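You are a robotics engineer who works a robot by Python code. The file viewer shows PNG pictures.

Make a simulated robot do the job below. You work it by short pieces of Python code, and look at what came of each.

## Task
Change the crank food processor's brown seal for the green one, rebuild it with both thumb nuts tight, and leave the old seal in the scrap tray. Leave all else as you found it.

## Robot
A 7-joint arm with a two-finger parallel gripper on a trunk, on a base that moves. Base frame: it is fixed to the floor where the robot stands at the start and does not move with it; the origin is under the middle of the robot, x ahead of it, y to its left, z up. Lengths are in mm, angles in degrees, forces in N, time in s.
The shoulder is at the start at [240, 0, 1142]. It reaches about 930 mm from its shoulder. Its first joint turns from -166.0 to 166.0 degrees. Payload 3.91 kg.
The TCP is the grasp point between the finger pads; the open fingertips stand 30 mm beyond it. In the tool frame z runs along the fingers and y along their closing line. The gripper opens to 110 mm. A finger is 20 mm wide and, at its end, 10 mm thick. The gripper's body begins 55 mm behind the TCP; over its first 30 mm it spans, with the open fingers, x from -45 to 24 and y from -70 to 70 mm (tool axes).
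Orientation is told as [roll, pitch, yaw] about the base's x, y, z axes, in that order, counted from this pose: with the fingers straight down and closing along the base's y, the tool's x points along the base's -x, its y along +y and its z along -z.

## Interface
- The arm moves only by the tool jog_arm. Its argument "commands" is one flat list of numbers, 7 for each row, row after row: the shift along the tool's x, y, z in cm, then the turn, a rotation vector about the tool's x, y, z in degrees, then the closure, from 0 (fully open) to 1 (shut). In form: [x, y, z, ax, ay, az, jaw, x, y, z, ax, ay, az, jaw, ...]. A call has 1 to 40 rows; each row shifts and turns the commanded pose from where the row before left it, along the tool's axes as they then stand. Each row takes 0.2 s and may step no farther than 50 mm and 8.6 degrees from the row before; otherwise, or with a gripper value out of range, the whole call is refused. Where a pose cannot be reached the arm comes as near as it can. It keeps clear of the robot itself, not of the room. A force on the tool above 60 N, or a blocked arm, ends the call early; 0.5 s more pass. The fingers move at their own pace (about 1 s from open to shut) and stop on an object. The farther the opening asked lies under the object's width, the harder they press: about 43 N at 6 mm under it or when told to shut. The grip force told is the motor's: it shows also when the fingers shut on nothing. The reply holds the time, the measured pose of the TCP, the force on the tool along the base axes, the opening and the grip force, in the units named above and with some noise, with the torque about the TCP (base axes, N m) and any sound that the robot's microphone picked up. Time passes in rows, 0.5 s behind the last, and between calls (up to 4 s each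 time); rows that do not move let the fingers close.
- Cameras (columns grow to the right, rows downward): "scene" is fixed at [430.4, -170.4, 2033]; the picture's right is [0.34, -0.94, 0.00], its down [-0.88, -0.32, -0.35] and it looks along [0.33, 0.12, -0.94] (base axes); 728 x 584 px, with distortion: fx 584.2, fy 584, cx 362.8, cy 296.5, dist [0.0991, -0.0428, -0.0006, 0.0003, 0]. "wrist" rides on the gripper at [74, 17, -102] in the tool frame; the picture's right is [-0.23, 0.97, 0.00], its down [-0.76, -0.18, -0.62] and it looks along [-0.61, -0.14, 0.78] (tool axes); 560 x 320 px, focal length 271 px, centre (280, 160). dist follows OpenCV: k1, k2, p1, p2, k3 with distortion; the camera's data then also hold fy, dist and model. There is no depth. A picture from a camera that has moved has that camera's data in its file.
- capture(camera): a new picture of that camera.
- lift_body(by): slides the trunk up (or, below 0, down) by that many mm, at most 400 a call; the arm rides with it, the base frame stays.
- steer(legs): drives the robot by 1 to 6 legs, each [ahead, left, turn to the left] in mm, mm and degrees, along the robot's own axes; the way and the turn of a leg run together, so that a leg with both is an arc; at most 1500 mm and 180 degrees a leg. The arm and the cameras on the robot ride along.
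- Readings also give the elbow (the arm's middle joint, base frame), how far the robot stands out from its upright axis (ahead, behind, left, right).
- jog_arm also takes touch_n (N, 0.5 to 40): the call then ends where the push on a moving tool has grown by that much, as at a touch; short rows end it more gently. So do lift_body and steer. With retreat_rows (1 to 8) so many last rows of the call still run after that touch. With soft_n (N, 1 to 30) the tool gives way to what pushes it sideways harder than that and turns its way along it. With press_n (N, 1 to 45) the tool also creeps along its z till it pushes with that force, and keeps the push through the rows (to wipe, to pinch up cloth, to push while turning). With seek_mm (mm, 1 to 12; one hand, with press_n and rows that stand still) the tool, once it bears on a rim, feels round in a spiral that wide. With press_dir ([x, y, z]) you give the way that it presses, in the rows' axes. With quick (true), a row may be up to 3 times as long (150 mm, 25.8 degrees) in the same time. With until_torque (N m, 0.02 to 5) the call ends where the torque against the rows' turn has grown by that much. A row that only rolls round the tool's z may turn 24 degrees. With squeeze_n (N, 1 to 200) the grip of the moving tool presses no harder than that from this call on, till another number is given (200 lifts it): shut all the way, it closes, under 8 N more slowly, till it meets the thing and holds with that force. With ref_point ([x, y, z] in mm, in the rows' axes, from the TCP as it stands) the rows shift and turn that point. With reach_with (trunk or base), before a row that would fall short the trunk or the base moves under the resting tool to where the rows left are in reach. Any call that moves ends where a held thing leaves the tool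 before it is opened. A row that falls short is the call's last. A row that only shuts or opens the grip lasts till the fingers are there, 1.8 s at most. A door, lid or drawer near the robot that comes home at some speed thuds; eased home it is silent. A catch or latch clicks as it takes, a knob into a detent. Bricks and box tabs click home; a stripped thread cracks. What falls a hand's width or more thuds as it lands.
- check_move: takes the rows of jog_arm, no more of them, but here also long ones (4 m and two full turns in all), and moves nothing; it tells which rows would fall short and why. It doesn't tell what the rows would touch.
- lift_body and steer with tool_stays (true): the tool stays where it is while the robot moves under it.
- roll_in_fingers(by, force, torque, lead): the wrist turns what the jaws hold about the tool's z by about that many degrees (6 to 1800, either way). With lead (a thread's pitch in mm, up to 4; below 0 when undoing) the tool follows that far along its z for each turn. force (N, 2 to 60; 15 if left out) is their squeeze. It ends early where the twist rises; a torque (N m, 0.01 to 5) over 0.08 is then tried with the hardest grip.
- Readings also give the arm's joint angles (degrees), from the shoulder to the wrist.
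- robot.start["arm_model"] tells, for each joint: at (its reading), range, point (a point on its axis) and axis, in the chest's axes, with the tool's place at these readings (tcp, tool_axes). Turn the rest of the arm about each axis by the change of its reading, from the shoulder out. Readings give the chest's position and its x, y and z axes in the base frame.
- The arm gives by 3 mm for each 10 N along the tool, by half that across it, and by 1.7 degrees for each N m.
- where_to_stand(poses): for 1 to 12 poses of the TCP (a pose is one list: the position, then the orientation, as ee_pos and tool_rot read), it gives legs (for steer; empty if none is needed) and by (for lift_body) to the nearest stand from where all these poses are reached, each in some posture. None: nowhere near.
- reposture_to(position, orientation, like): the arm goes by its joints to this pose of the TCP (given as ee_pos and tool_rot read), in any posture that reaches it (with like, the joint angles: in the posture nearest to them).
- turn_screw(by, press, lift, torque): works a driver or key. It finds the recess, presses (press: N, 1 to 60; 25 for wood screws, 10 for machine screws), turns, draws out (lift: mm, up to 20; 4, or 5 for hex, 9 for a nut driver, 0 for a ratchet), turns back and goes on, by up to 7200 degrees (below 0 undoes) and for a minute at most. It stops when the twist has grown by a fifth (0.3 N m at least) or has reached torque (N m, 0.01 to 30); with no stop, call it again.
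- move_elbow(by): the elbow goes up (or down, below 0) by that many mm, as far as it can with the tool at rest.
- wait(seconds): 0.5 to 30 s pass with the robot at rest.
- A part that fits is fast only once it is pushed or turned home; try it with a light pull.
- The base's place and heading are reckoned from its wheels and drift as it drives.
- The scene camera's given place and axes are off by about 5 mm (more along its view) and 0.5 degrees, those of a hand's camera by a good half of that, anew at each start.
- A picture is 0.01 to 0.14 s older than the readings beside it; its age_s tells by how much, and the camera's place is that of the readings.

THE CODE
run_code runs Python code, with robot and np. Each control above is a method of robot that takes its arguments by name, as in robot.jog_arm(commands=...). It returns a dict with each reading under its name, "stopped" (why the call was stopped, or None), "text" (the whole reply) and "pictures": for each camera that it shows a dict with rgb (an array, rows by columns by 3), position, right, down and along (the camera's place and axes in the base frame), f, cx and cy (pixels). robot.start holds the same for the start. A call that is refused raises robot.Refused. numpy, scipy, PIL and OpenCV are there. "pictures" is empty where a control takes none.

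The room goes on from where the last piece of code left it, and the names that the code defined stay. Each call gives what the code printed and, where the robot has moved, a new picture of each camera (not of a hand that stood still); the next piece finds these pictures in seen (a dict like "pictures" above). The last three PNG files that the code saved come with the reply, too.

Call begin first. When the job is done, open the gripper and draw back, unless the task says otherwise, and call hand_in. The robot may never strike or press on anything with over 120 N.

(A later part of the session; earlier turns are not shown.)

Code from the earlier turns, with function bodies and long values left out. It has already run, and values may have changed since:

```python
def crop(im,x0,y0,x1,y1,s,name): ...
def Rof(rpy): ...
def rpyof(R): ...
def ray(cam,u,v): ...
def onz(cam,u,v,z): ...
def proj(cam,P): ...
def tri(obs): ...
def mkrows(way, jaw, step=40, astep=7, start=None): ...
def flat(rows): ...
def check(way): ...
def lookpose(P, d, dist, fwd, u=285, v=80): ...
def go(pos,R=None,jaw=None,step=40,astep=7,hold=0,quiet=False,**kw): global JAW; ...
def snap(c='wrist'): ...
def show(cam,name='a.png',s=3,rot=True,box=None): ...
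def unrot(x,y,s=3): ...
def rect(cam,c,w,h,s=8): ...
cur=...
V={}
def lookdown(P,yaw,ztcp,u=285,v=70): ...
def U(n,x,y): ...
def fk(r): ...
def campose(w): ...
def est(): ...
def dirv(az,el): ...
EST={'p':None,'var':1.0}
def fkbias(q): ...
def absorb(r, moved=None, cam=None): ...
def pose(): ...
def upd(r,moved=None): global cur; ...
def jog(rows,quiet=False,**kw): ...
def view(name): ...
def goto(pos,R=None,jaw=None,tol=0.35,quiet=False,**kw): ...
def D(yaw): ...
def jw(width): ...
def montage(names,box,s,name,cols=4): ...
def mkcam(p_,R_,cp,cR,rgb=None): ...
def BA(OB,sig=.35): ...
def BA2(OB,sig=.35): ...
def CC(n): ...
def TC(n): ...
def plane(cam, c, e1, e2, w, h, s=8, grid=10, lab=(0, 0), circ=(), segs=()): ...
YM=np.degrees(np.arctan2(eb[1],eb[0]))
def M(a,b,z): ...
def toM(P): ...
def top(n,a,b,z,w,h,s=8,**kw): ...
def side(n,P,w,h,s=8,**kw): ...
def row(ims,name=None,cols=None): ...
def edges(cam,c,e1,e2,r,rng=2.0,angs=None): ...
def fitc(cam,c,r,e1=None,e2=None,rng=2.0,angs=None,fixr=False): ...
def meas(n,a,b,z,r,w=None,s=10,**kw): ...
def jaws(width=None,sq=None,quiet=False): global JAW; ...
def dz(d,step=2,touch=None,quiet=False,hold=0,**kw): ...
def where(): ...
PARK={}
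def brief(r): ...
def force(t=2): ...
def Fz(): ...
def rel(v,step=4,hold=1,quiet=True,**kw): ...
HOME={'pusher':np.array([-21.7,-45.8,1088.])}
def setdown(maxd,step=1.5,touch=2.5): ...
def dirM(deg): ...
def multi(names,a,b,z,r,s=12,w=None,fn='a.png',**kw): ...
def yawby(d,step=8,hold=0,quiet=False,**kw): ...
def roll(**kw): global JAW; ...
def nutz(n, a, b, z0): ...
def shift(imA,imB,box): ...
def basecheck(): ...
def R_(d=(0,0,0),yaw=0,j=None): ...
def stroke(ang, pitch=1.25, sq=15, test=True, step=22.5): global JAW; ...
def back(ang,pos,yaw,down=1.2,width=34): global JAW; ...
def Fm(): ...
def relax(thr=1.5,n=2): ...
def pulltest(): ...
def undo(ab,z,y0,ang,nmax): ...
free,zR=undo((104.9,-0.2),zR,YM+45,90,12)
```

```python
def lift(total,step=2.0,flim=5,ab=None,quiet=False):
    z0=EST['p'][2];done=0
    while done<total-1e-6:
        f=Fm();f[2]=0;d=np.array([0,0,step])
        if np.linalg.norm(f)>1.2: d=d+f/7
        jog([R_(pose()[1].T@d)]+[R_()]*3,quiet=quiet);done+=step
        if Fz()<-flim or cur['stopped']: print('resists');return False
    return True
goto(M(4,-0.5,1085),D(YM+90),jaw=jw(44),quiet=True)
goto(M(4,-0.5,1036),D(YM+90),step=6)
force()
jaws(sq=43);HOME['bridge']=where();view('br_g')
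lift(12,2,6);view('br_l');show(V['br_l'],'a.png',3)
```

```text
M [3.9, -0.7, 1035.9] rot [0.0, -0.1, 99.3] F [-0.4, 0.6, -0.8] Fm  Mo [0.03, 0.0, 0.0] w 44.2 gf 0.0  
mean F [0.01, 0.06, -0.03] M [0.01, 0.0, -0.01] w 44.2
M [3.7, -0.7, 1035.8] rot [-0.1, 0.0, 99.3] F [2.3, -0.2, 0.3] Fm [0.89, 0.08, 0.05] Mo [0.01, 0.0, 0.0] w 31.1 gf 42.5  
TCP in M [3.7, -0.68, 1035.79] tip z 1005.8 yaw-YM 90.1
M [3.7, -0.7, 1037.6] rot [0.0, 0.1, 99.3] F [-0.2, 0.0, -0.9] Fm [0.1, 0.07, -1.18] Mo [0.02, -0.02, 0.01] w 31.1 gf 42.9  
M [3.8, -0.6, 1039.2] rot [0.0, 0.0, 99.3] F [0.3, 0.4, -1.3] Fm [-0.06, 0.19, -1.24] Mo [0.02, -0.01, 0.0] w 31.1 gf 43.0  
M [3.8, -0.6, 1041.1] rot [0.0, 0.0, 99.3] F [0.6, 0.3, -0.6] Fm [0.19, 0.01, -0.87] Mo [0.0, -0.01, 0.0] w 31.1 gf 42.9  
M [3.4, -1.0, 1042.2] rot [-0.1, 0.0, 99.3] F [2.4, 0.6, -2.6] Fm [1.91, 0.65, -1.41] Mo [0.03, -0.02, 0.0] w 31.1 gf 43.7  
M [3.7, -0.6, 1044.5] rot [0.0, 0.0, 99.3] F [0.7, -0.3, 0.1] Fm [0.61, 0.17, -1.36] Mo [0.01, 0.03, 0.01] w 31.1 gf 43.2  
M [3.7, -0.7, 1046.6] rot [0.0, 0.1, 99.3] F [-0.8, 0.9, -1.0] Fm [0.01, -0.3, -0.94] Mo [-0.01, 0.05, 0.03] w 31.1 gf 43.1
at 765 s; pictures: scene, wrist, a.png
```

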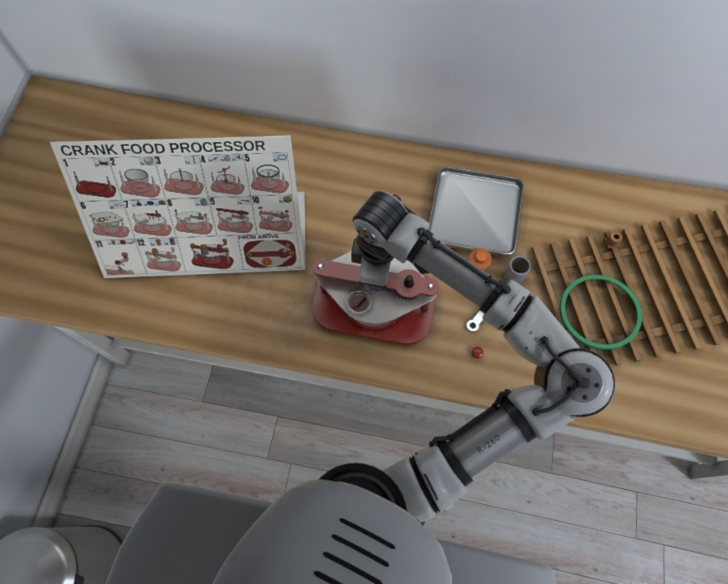

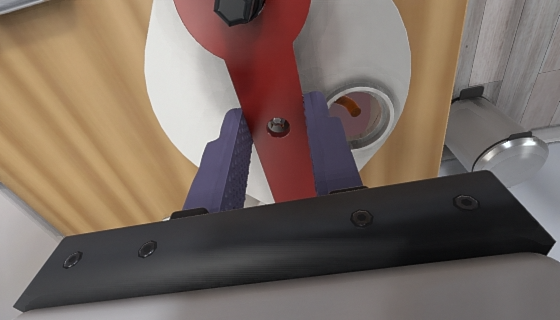

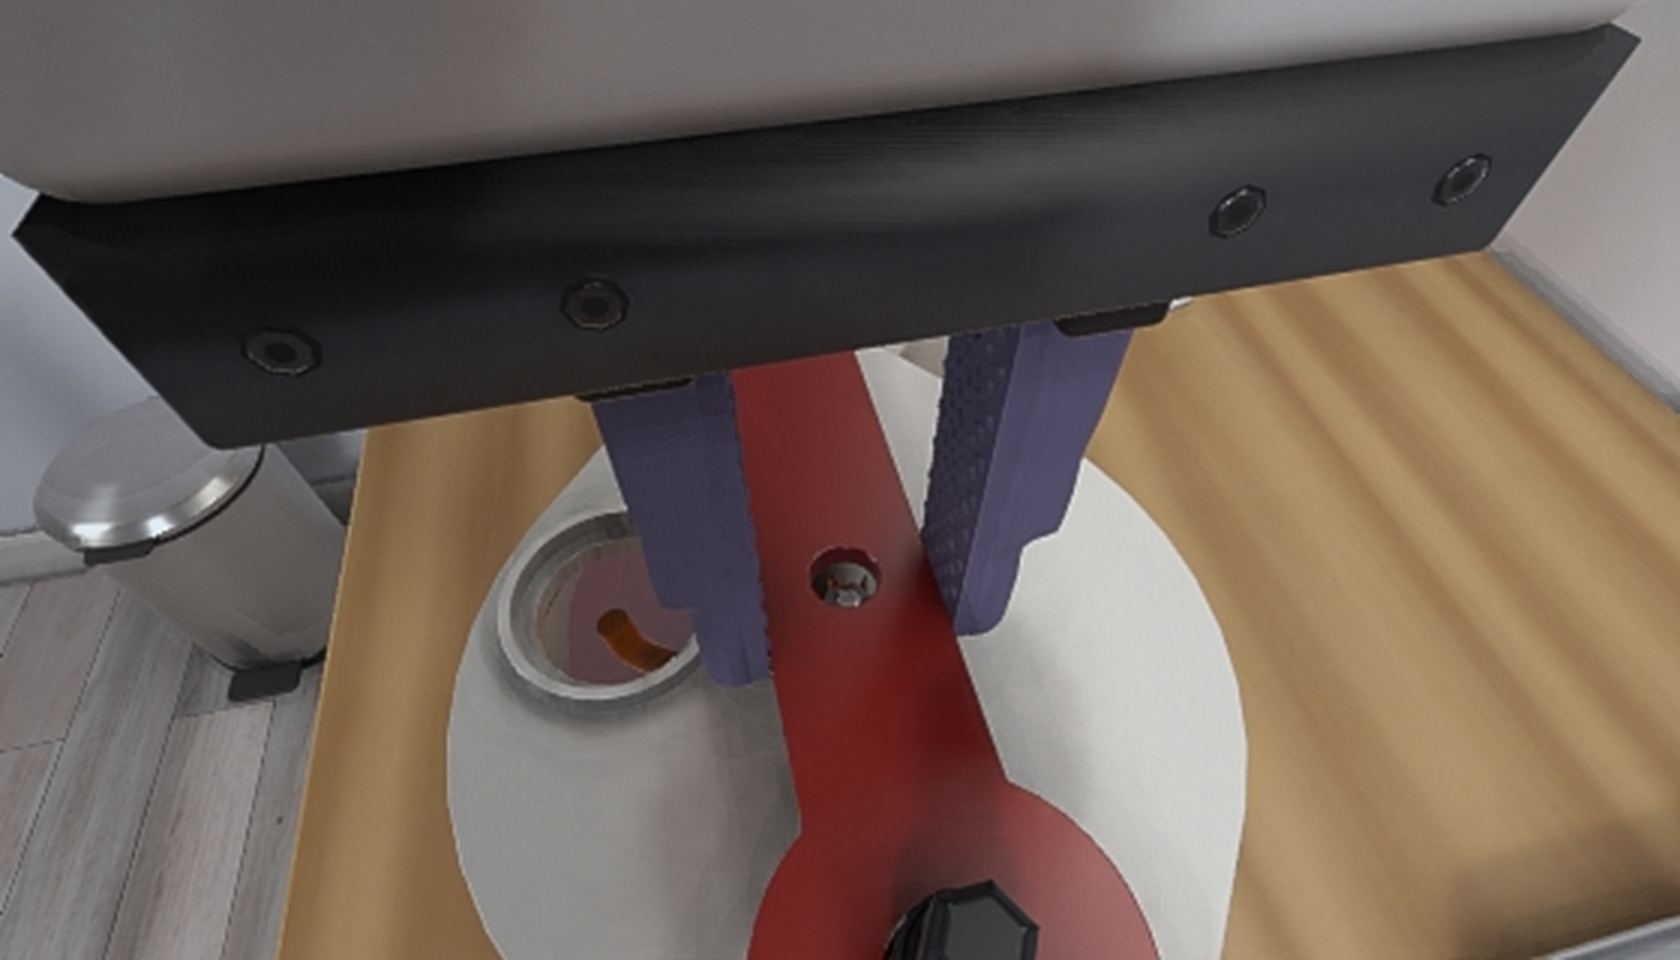

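```python
ok=lift(20,2,5);view('br_l2')
if ok: ok=lift(20,4,4)
view('br_l3');montage(['br_g','br_l2','br_l3'],(170,0,370,200),3,'a.png',3)
```

```text
M [3.8, -0.6, 1048.7] rot [0.0, 0.1, 99.3] F [-0.7, -0.4, -0.8] Fm [0.08, 0.09, -1.11] Mo [0.01, -0.01, -0.03] w 31.1 gf 43.1  
M [3.8, -0.6, 1050.5] rot [0.0, 0.1, 99.3] F [0.1, -0.3, -0.3] Fm [0.07, -0.1, -1.11] Mo [0.02, -0.03, 0.0] w 31.1 gf 43.0  
M [3.7, -0.7, 1052.3] rot [0.0, 0.1, 99.3] F [0.6, 0.2, -1.1] Fm [0.0, 0.15, -1.18] Mo [0.02, -0.02, -0.01] w 31.1 gf 42.5  
M [3.5, -0.7, 1054.5] rot [0.0, 0.0, 99.3] F [0.2, -0.3, -2.5] Fm [0.19, 0.25, -1.09] Mo [0.0, 0.03, -0.01] w 31.1 gf 42.6  
M [3.6, -0.7, 1056.6] rot [0.0, 0.1, 99.3] F [0.0, 0.0, -0.8] Fm [0.33, 0.05, -1.41] Mo [0.0, -0.02, 0.0] w 31.1 gf 43.1  
M [4.0, -0.6, 1058.7] rot [0.0, 0.0, 99.3] F [0.9, 1.1, -0.3] Fm [-0.36, 0.07, -1.17] Mo [-0.03, 0.0, 0.01] w 31.1 gf 42.9  
M [4.0, -0.8, 1060.7] rot [0.0, 0.0, 99.3] F [-0.6, 0.5, -1.6] Fm [-0.13, 0.17, -1.1] Mo [-0.02, 0.04, -0.02] w 31.1 gf 43.3  
M [4.0, -0.9, 1062.7] rot [0.0, 0.0, 99.3] F [-0.1, 0.8, -0.5] Fm [0.25, 0.13, -0.97] Mo [-0.02, 0.04, -0.01] w 31.1 gf 43.2  
M [4.1, -1.0, 1064.6] rot [0.0, 0.0, 99.3] F [-0.5, -1.2, -1.1] Fm [0.15, 0.0, -1.02] Mo [0.03, -0.01, 0.01] w 31.1 gf 42.6  
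M [4.1, -1.2, 1066.5] rot [0.0, 0.1, 99.3] F [-0.5, -1.0, -1.7] Fm [0.47, -0.24, -1.26] Mo [0.03, -0.03, 0.05] w 31.1 gf 42.6  
M [4.1, -1.1, 1070.7] rot [0.0, 0.0, 99.3] F [-0.1, 0.0, -1.1] Fm [-0.11, 0.34, -1.22] Mo [-0.02, -0.01, 0.01] w 31.1 gf 43.1  
M [3.9, -1.1, 1074.6] rot [0.0, 0.0, 99.3] F [0.0, -0.5, -1.1] Fm [-0.08, -0.36, -1.06] Mo [0.02, 0.01, 0.05] w 31.1 gf 43.0  
M [4.0, -1.0, 1078.6] rot [0.0, 0.0, 99.3] F [0.3, -0.5, -1.1] Fm [0.22, -0.11, -0.89] Mo [-0.01, 0.0, -0.01] w 31.1 gf 42.7  
M [4.0, -0.9, 1082.7] rot [0.0, 0.0, 99.3] F [-1.1, -0.2, -0.5] Fm [0.13, -0.17, -1.13] Mo [0.0, 0.04, -0.05] w 31.1 gf 43.3  
M [4.4, -0.9, 1086.5] rot [0.0, 0.1, 99.3] F [1.3, 0.8, -1.1] Fm [-0.11, 0.14, -0.93] Mo [0.04, 0.02, -0.01] w 31.1 gf 43.2
at 779 s; pictures: scene, wrist, a.png
```

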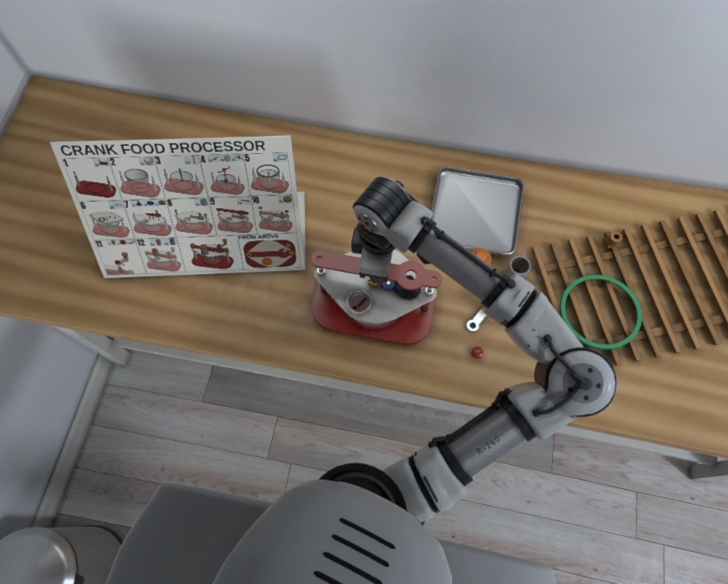

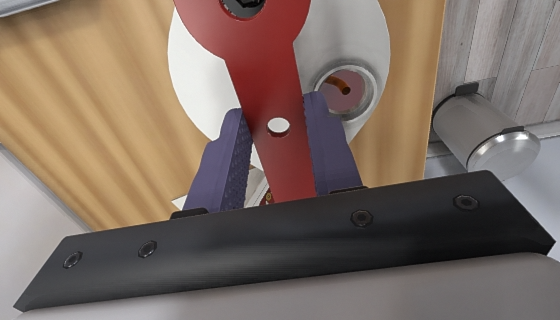

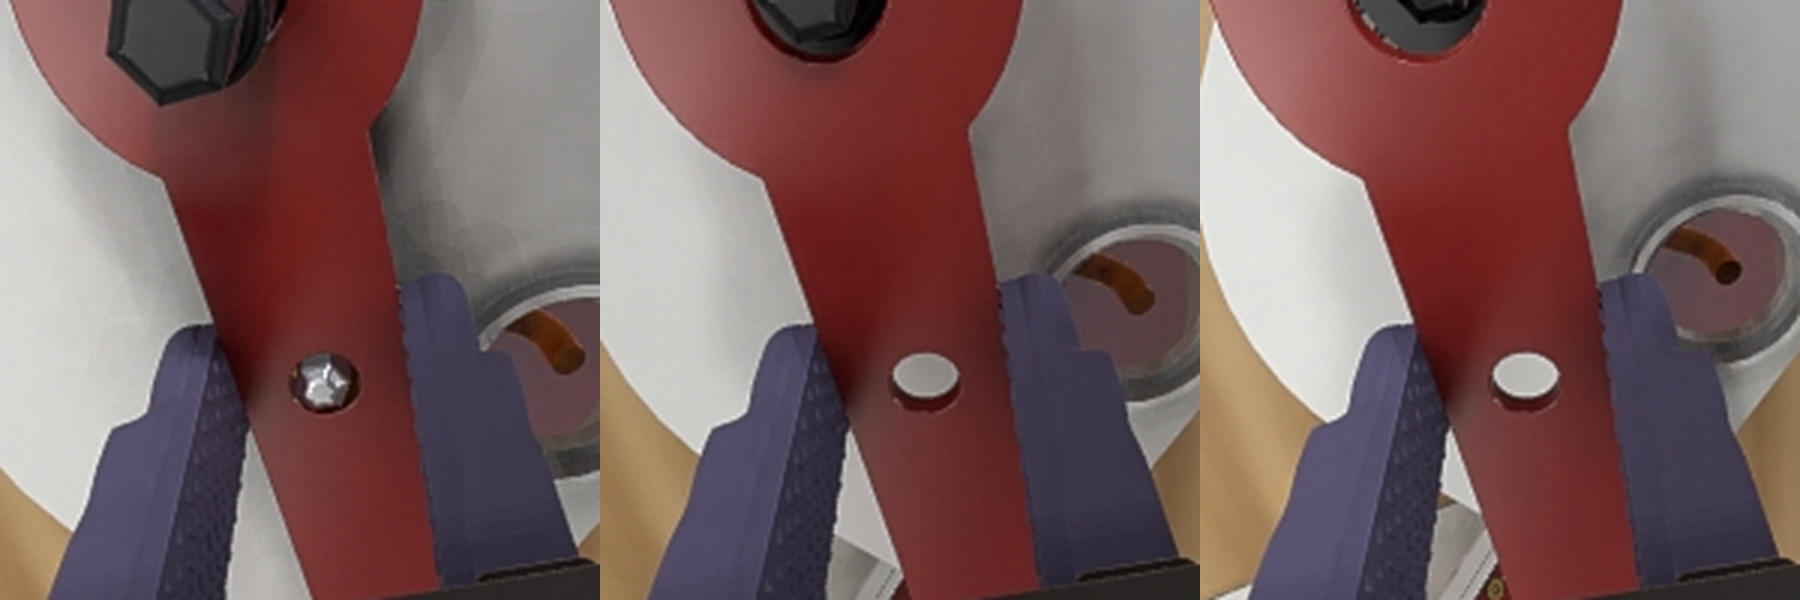

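```python
goto(M(4,-1,1110),D(YM+90),quiet=True,step=20)
check([(M(258,-130,1110),None),(M(258,-130,910),None)])
goto(M(258,-130,1110),D(YM+90),quiet=True,step=25)
goto(M(258,-130,928),D(YM+90),step=25);view('br_h')
montage(['br_l3','br_h'],(170,0,370,200),4,'a.png',2)
```

```text
every row is in reach
M [257.8, -129.6, 928.2] rot [-0.2, 0.0, 99.2] F [0.4, 0.2, -1.6] Fm  Mo [-0.02, 0.01, 0.01] w 31.1 gf 42.8
at 788 s; pictures: scene, wrist, a.png
```

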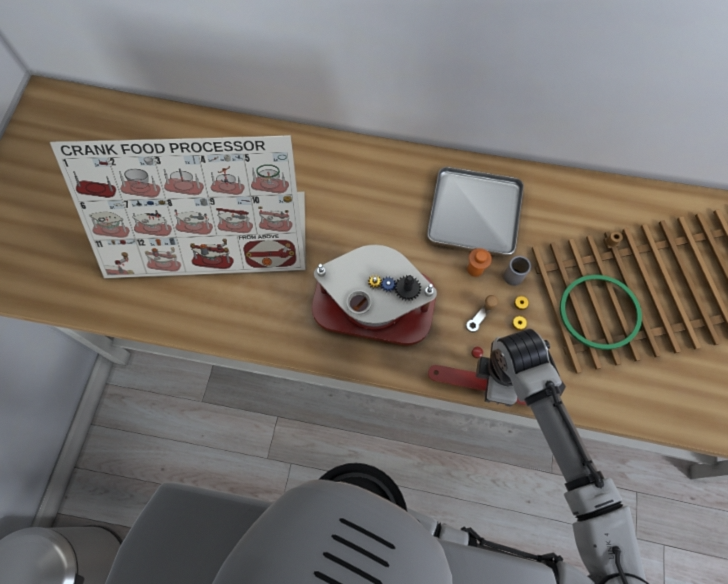

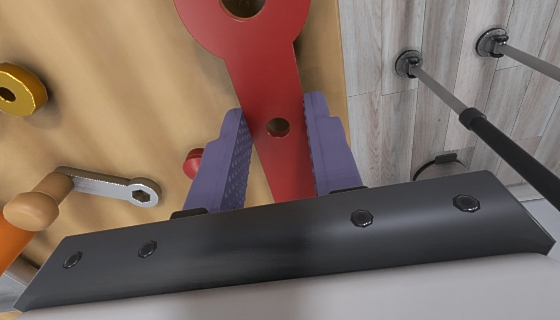

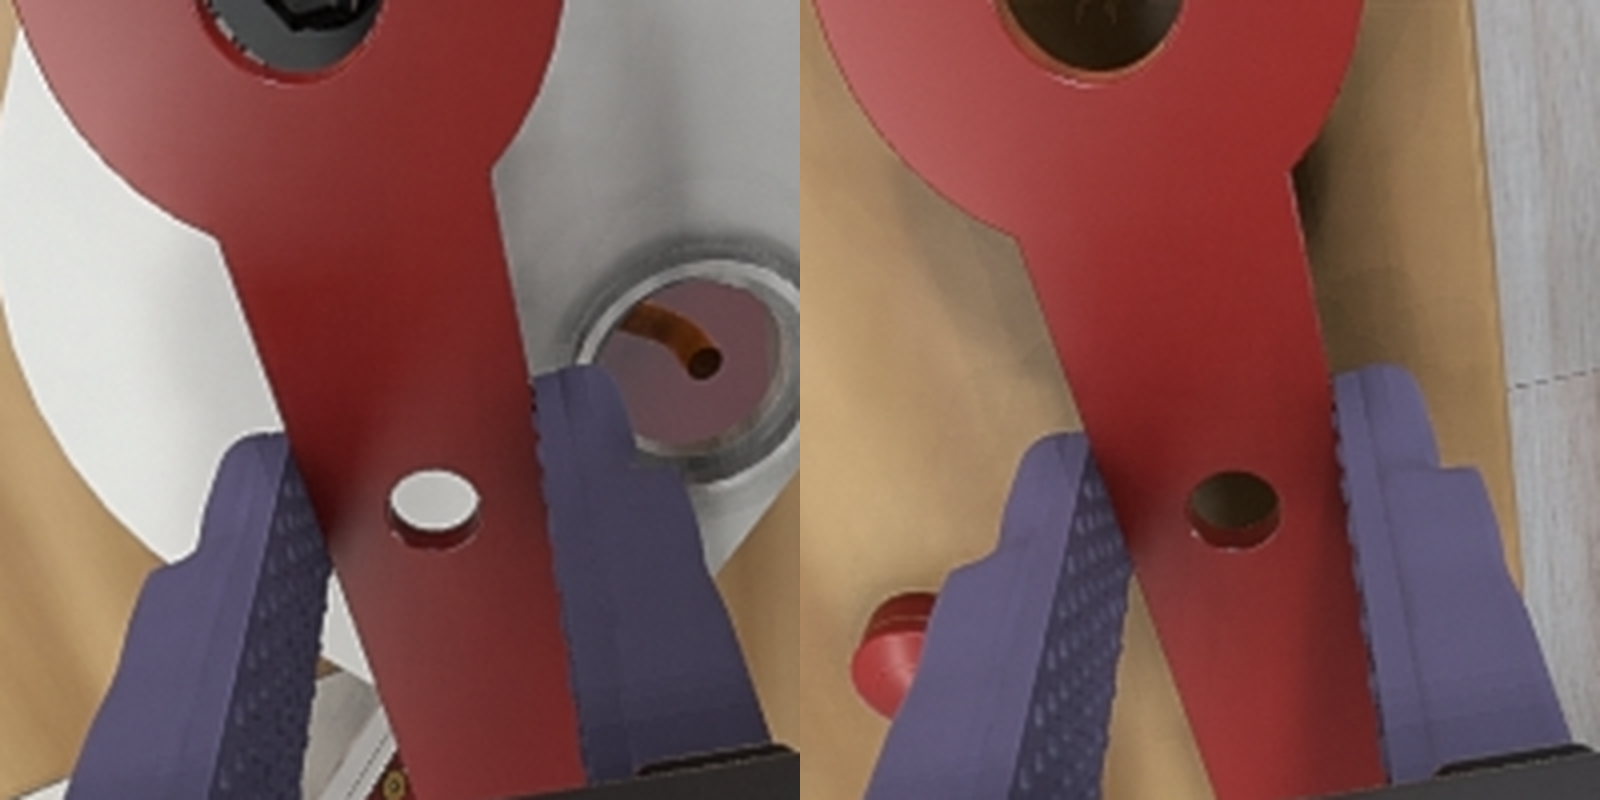

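```python
print('table edge',toM(onz(CC('br_h'),170+(1490-800)/4,200/4,880)))
ok=setdown(22)
if ok:
    PARK['bridge']=where();jaws(44);dz(25,step=5);view('pk_bridge')
    goto(M(258,-130,1110),D(YM+90),quiet=True,jaw=jw(70))
    goto(M(20,0,1110),D(YM+90),quiet=True)
    goto(M(10,0,1085),D(YM+90));view('g0')
    goto(M(0,0,1085),D(YM),jaw=jw(44),quiet=True);view('g1')
    goto(M(0,0,1085),D(YM+90),quiet=True)
    goto(M(0,0,1052),D(YM+90));view('g2')
    row([top('g1',35,0,1003,120,64,14,grid=5),top('g2',35,0,1003,120,64,14,grid=5)],'a.png',1)
```

```text
table edge [ 278.7 -170.7  880. ]
M [258.1, -129.0, 910.7] rot [-0.2, 0.0, 99.2] F [0.4, 0.6, 0.7] Fm  Mo [-0.01, 0.04, 0.0] w 31.1 gf 42.8 stopped in row 14: the force on the tool changed by as much as was asked; the commanded pose now lies on the r 
M [258.0, -129.2, 910.6] rot [-0.1, 0.0, 99.2] F [0.4, -0.1, 3.0] Fm [0.5, 0.34, 2.29] Mo [-0.03, 0.08, 0.03] w 30.8 gf 42.9  
TCP in M [257.96, -129.17, 910.6] tip z 880.6 yaw-YM 90.0
M [258.0, -129.1, 910.7] rot [-0.1, 0.0, 99.2] F [0.1, 0.4, 2.9] Fm [0.12, 0.3, 2.79] Mo [-0.01, 0.03, -0.05] w 44.0 gf 0.0  
M [257.3, -129.7, 935.2] rot [-0.2, 0.0, 99.2] F [0.1, 0.4, 0.0] Fm  Mo [-0.04, -0.02, 0.01] w 44.0 gf 0.1  
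M [9.9, -0.2, 1085.0] rot [0.1, -0.1, 99.2] F [0.7, -0.5, -1.2] Fm  Mo [-0.03, -0.01, -0.03] w 70.2 gf 0.0  
M [0.2, -0.0, 1052.1] rot [-0.1, 0.2, 99.3] F [0.1, -0.5, 0.1] Fm  Mo [-0.01, 0.02, 0.01] w 44.2 gf 0.0
at 813 s; pictures: scene, wrist, a.png
```

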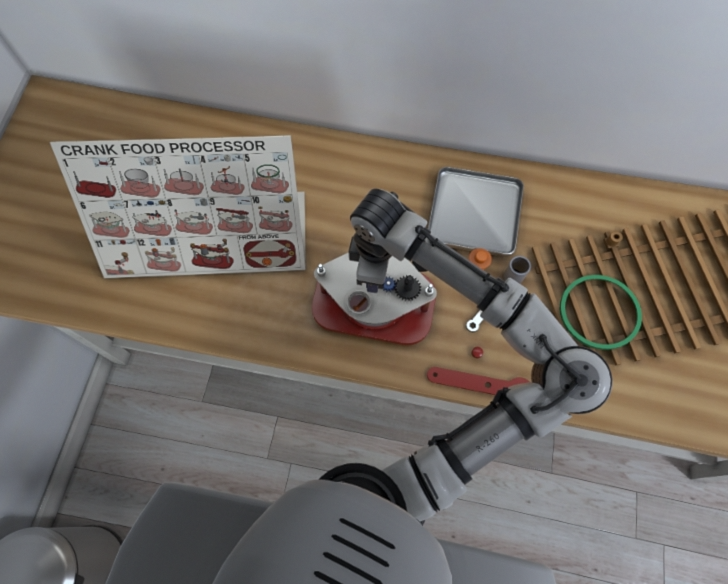

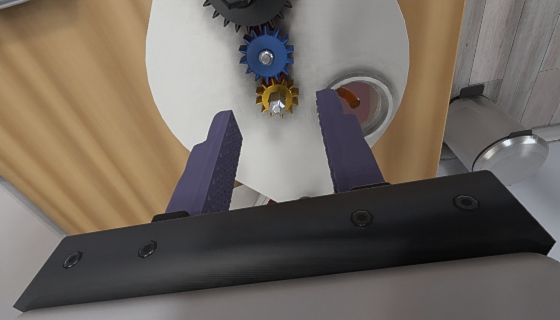

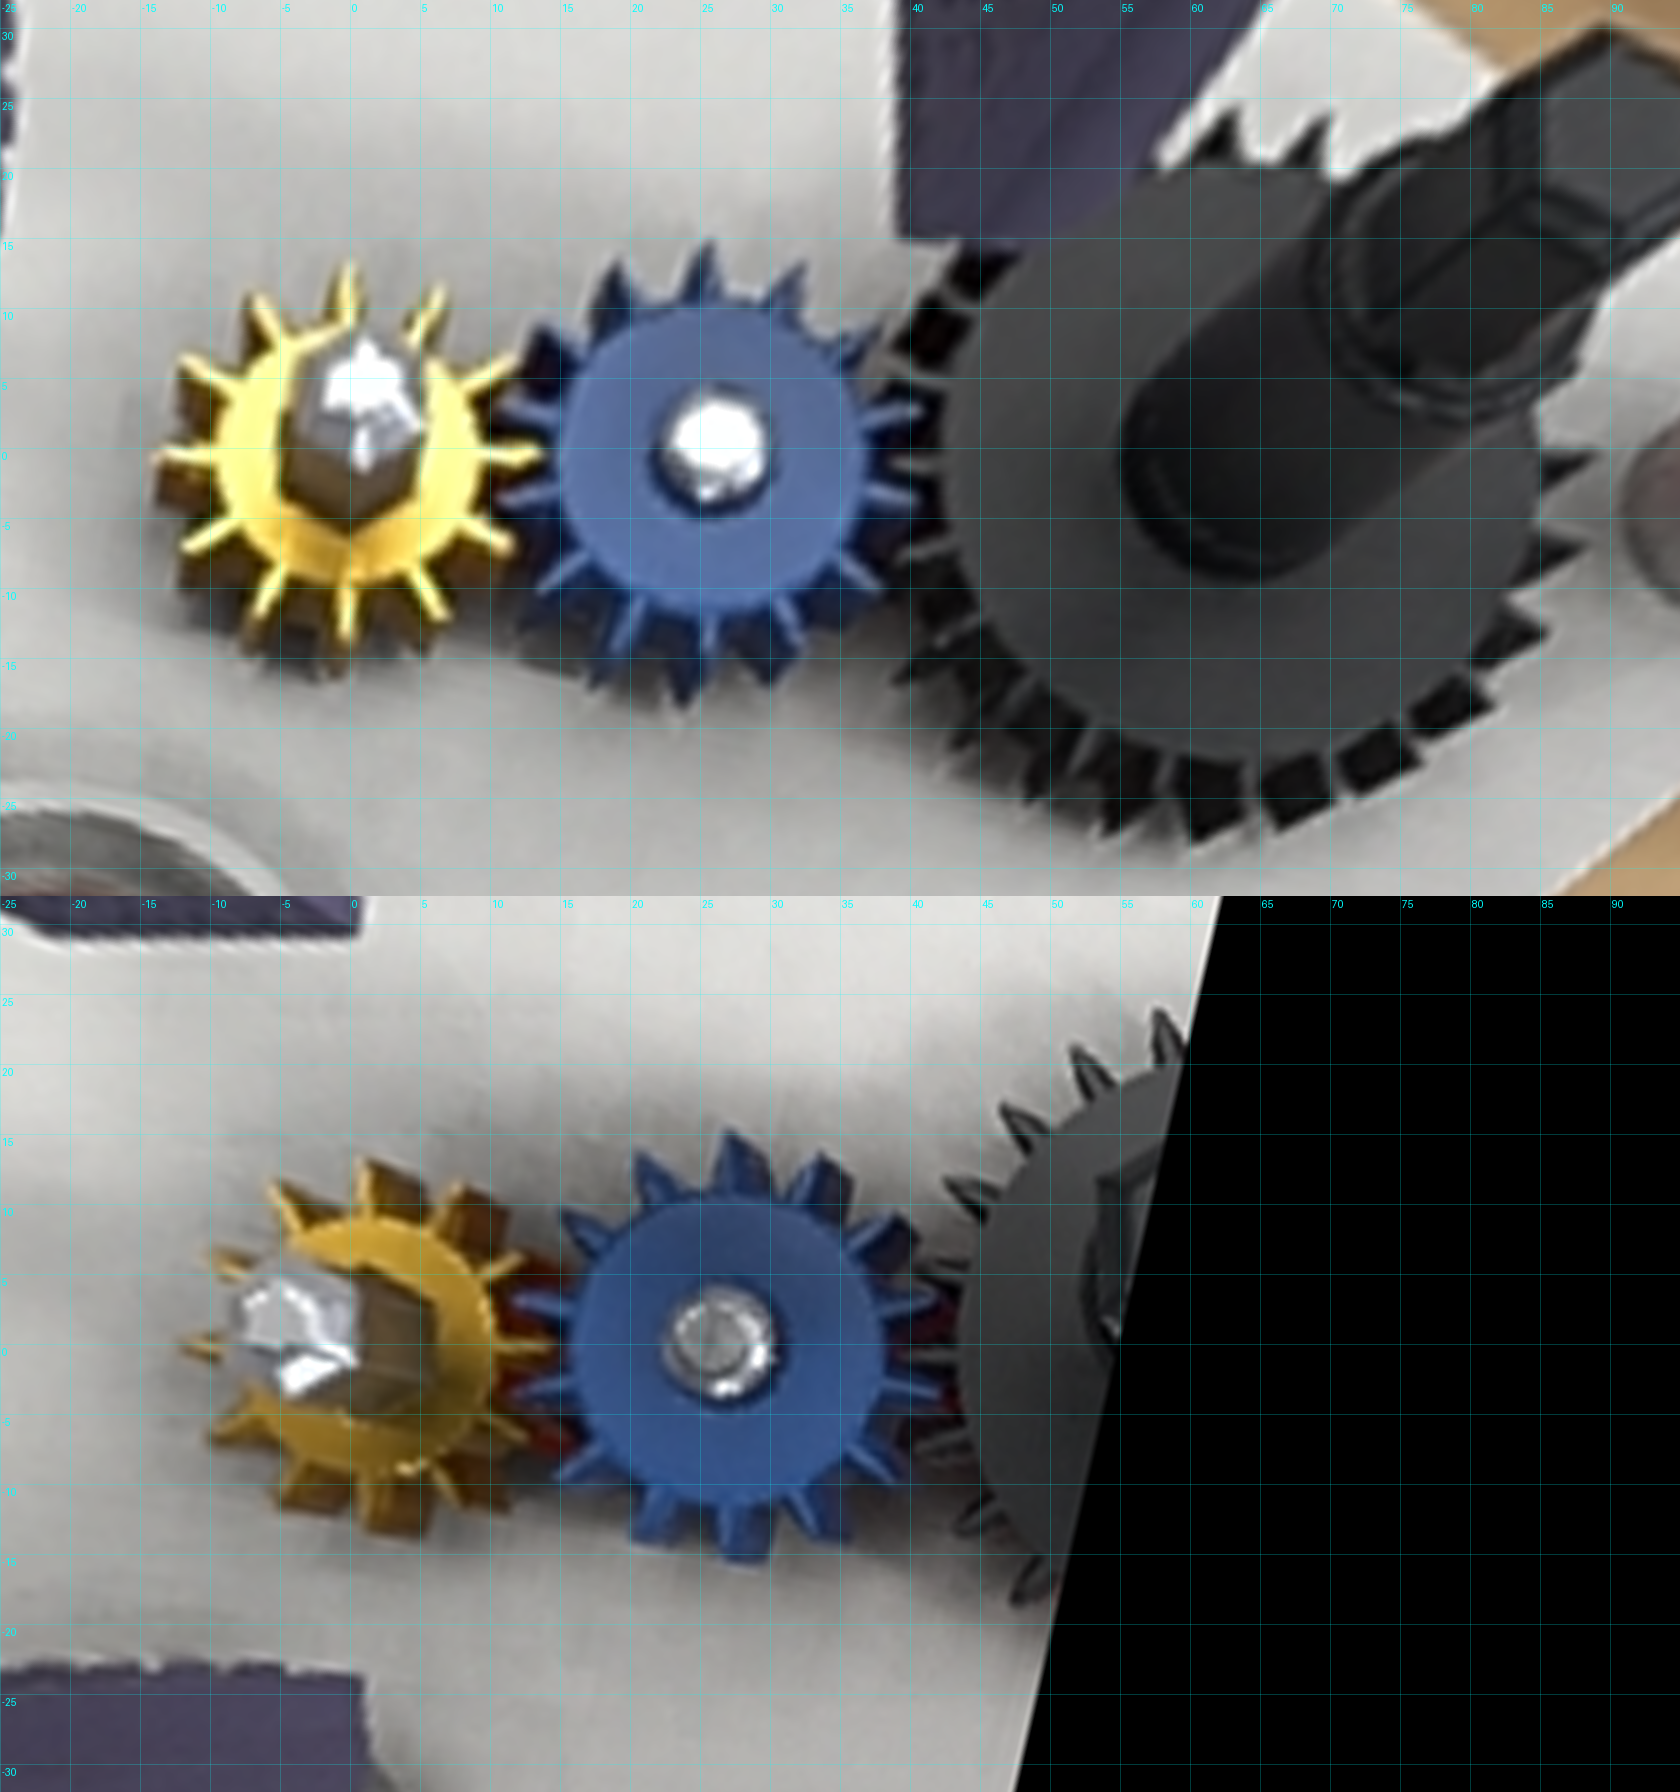

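```python
goto(M(0,0,1095),D(YM+90),quiet=True,jaw=jw(30))
goto(M(105,-0.3,1095),D(YM+90),quiet=True)
goto(M(105,-0.3,1062),D(YM+90),step=10);view('sR0')
m,I=meas('sR0',105,-0.5,1006,8,w=44,s=16,rng=1.2,angs=np.arange(-110,111,4));I.save('a.png')
goto(M(105,-0.4,1026),D(YM+90),step=6)
jaws(sq=15);HOME['spR']=where();view('sR_g')
ok=lift(42,3,3,quiet=True);print(ok,brief(cur));view('sR_l');montage(['sR_g','sR_l'],(200,20,360,180),5,'b.png',2)
```

```text
M [104.9, -0.1, 1062.1] rot [0.5, 0.2, 98.8] F [1.0, 0.7, 0.3] Fm  Mo [0.01, 0.04, 0.02] w 30.0 gf 0.0  
sR0 centre [105.69, -0.09, 1006.0] r 7.81 res 0.11
M [104.8, -0.5, 1026.0] rot [-0.1, 0.0, 99.4] F [0.1, 0.0, 0.4] Fm  Mo [0.01, 0.01, -0.02] w 30.0 gf 0.1  
M [104.7, -0.5, 1026.0] rot [-0.1, 0.0, 99.4] F [0.0, -0.5, 0.0] Fm [0.08, 0.22, 0.08] Mo [-0.01, -0.01, 0.01] w 15.5 gf 11.3  
TCP in M [104.67, -0.52, 1026.03] tip z 996.0 yaw-YM 90.2
True M [105.6, -0.8, 1067.7] rot [-0.1, 0.0, 99.4] F [0.1, 0.1, 0.8] Fm [0.05, 0.25, 0.19] Mo [-0.02, -0.03, -0.02] w 15.5 gf 12.8
at 838 s; pictures: scene, wrist, a.png, b.png
```

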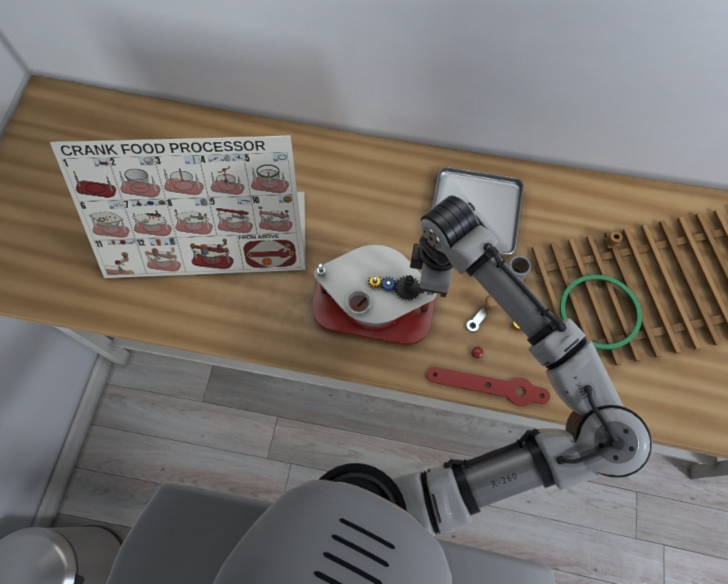

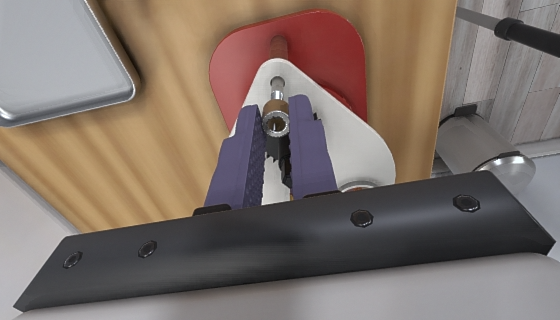

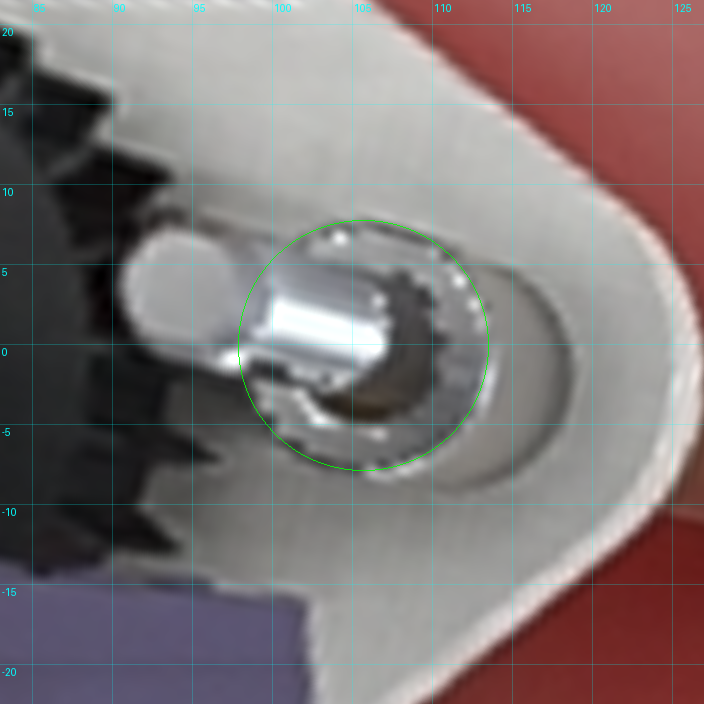

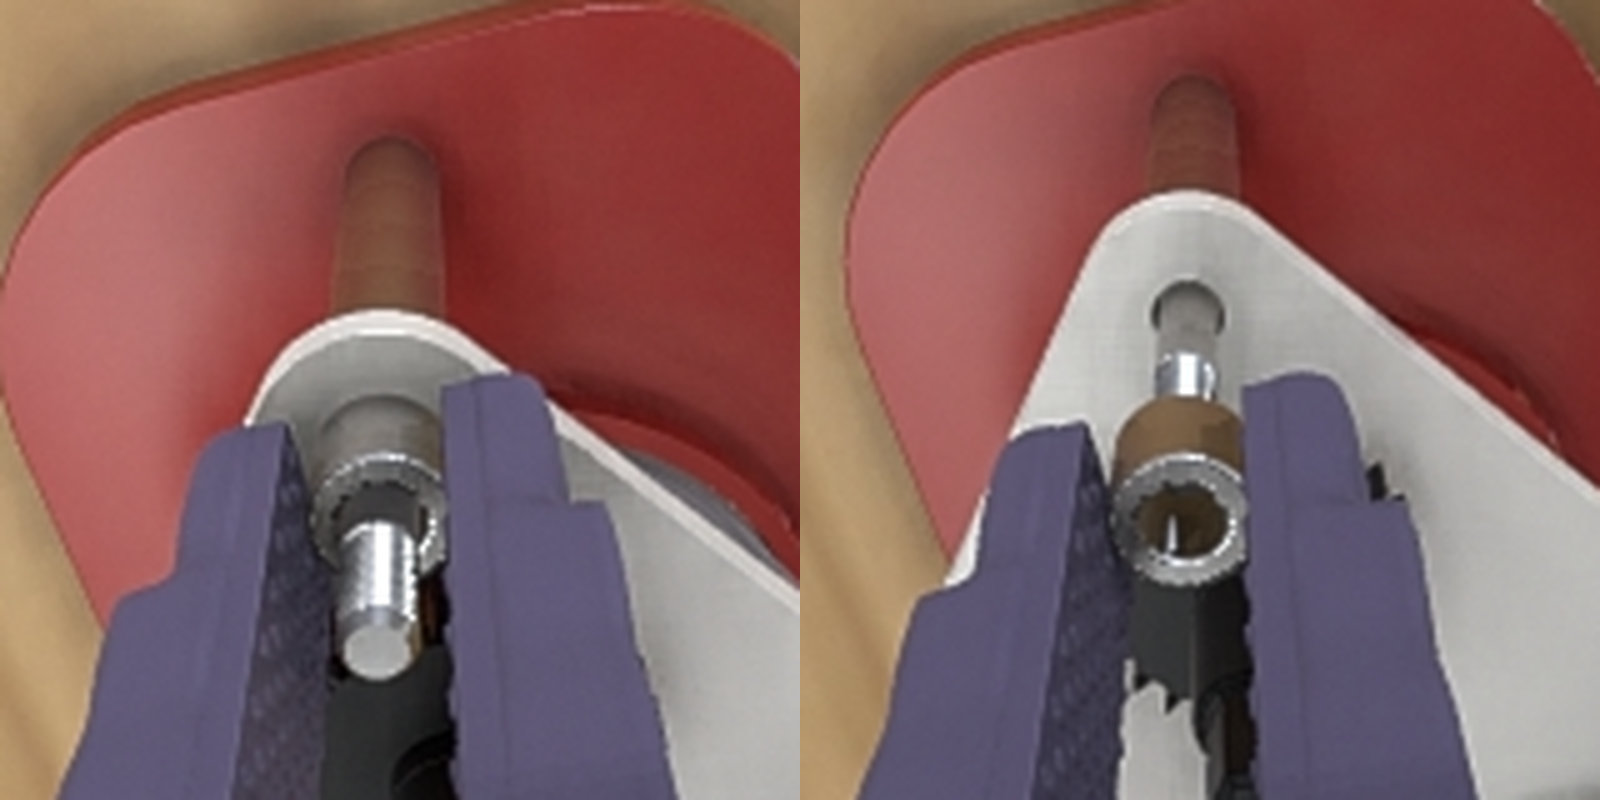

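```python
def park(name,a,b,ztouch,yaw,openw,up=22,zs=1110):
    m=toM(EST['p']);goto(M(m[0],m[1],zs),None,quiet=True,step=20)
    goto(M(a,b,zs),D(yaw),quiet=True,step=30)
    goto(M(a,b,ztouch+12),D(yaw),step=30,quiet=True);view(name+'_h')
    if not setdown(18): return False
    PARK[name]=where();jaws(openw,quiet=True);dz(up,step=5,quiet=True);view('pk_'+name)
    goto(M(a,b,zs),D(yaw),quiet=True);return True
if park('spR',300,-25,913,YM,28):
    goto(M(-104.7,-0.3,1110),D(YM+90),quiet=True,jaw=jw(30))
    goto(M(-104.7,-0.3,1062),D(YM+90),step=10);view('sL0')
    m,I=meas('sL0',-105,-0.3,1006,8,w=44,s=12,rng=1.2,angs=np.arange(-110,111,4))
    goto(M(-104.7,-0.4,1026),D(YM+90),step=6)
    jaws(sq=15);HOME['spL']=where();view('sL_g')
    ok=lift(42,3,3,quiet=True);print(ok,brief(cur));view('sL_l')
    if ok and park('spL',300,-55,913,YM,28):
        row([I,meas('pk_spR',300,-25,893,8,w=44,s=12,rng=1.5)[1],meas('pk_spL',300,-55,893,8,w=44,s=12,rng=1.5)[1]],'a.png')
```

```text
M [300.4, -23.8, 912.8] rot [-0.1, 0.3, 9.3] F [-0.3, 0.1, 0.0] Fm  Mo [0.0, 0.03, 0.02] w 15.5 gf 12.4 stopped in row 10: the force on the tool changed by as much as was asked; the commanded pose now lies on the r 
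M [300.4, -23.8, 912.6] rot [-0.1, 0.2, 9.3] F [0.3, 0.4, 2.0] Fm [-0.1, -0.19, 2.55] Mo [-0.02, -0.05, 0.03] w 15.5 gf 12.5  
TCP in M [300.45, -23.78, 912.62] tip z 882.6 yaw-YM 0.1
M [-104.7, -0.4, 1062.0] rot [0.1, 0.2, 98.9] F [0.2, -1.2, 0.9] Fm  Mo [-0.03, 0.0, -0.01] w 30.5 gf 0.0  
sL0 centre [-104.26, -0.02, 1006.0] r 7.90 res 0.19
M [-105.0, -0.4, 1026.4] rot [-0.2, 0.1, 99.4] F [-0.3, -0.2, 0.1] Fm  Mo [0.01, -0.02, 0.04] w 30.5 gf 0.0  
M [-105.0, -0.4, 1026.6] rot [-0.2, 0.1, 99.4] F [-0.4, -0.1, 0.1] Fm [0.04, -0.07, 0.16] Mo [0.0, 0.0, 0.0] w 15.3 gf 12.2  
TCP in M [-104.99, -0.41, 1026.59] tip z 996.6 yaw-YM 90.2
True M [-105.3, -1.4, 1067.9] rot [-0.3, 0.1, 99.4] F [0.1, -0.1, 0.2] Fm [0.04, 0.06, 0.19] Mo [-0.02, 0.0, -0.01] w 15.3 gf 12.1  
M [300.7, -55.3, 914.9] rot [0.4, 0.0, 8.8] F [0.8, -0.7, 0.0] Fm  Mo [0.01, -0.01, 0.01] w 15.3 gf 12.7 stopped in row 10: the force on the tool changed by as much as was asked; the commanded pose now lies on the r 
M [300.8, -55.3, 914.5] rot [0.4, 0.0, 8.8] F [0.8, -0.1, 2.4] Fm [-0.24, 0.12, 2.22] Mo [0.02, -0.02, -0.01] w 15.3 gf 12.3  
TCP in M [300.82, -55.31, 914.54] tip z 884.5 yaw-YM -0.4
pk_spR centre [300.57, -24.0, 893.0] r 7.59 res 0.12
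pk_spL centre [300.57, -54.89, 893.0] r 7.63 res 0.10
at 903 s; pictures: scene, wrist, a.png
```

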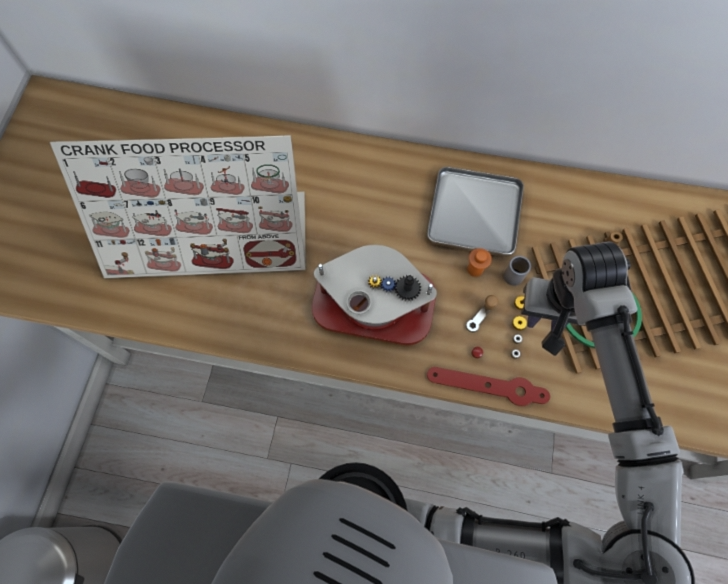

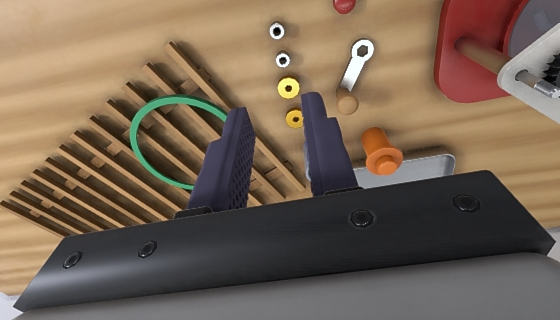

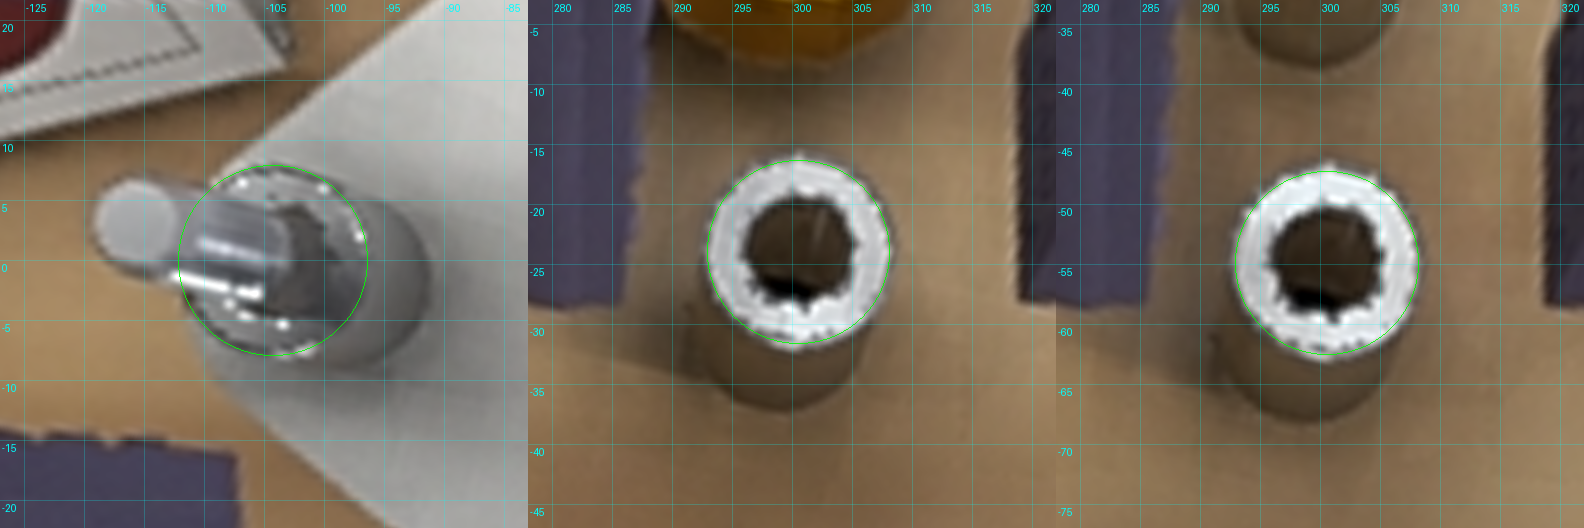

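```python
g=np.array([0.2,-0.3])+1.0*dirM(105)
goto(M(*g,1110),D(YM+105),quiet=True,jaw=jw(31.5))
goto(M(*g,1050),D(YM+105),step=10);view('p0')
goto(M(*g,1036),D(YM+105),step=4)
dz(-11,step=1.5,touch=2.5,hold=2);view('p1')
row([top('p0',5,-5,1002,70,70,12,grid=5),top('p1',5,-5,1002,70,70,12,grid=5)],'a.png')
```

```text
M [-0.9, -0.3, 1049.8] rot [0.1, -0.1, 114.0] F [0.0, -0.8, 0.7] Fm  Mo [0.01, 0.0, 0.03] w 31.3 gf 0.1  
M [-0.8, -0.5, 1035.8] rot [-0.1, -0.1, 114.0] F [-0.1, -0.1, -0.3] Fm  Mo [0.02, 0.0, -0.02] w 31.3 gf 0.0  
M [-1.2, -0.4, 1025.1] rot [-0.1, 0.0, 114.0] F [0.2, 0.5, -0.3] Fm [0.21, -0.26, 0.28] Mo [-0.05, 0.01, -0.01] w 31.3 gf 0.0
at 917 s; pictures: scene, wrist, a.png
```

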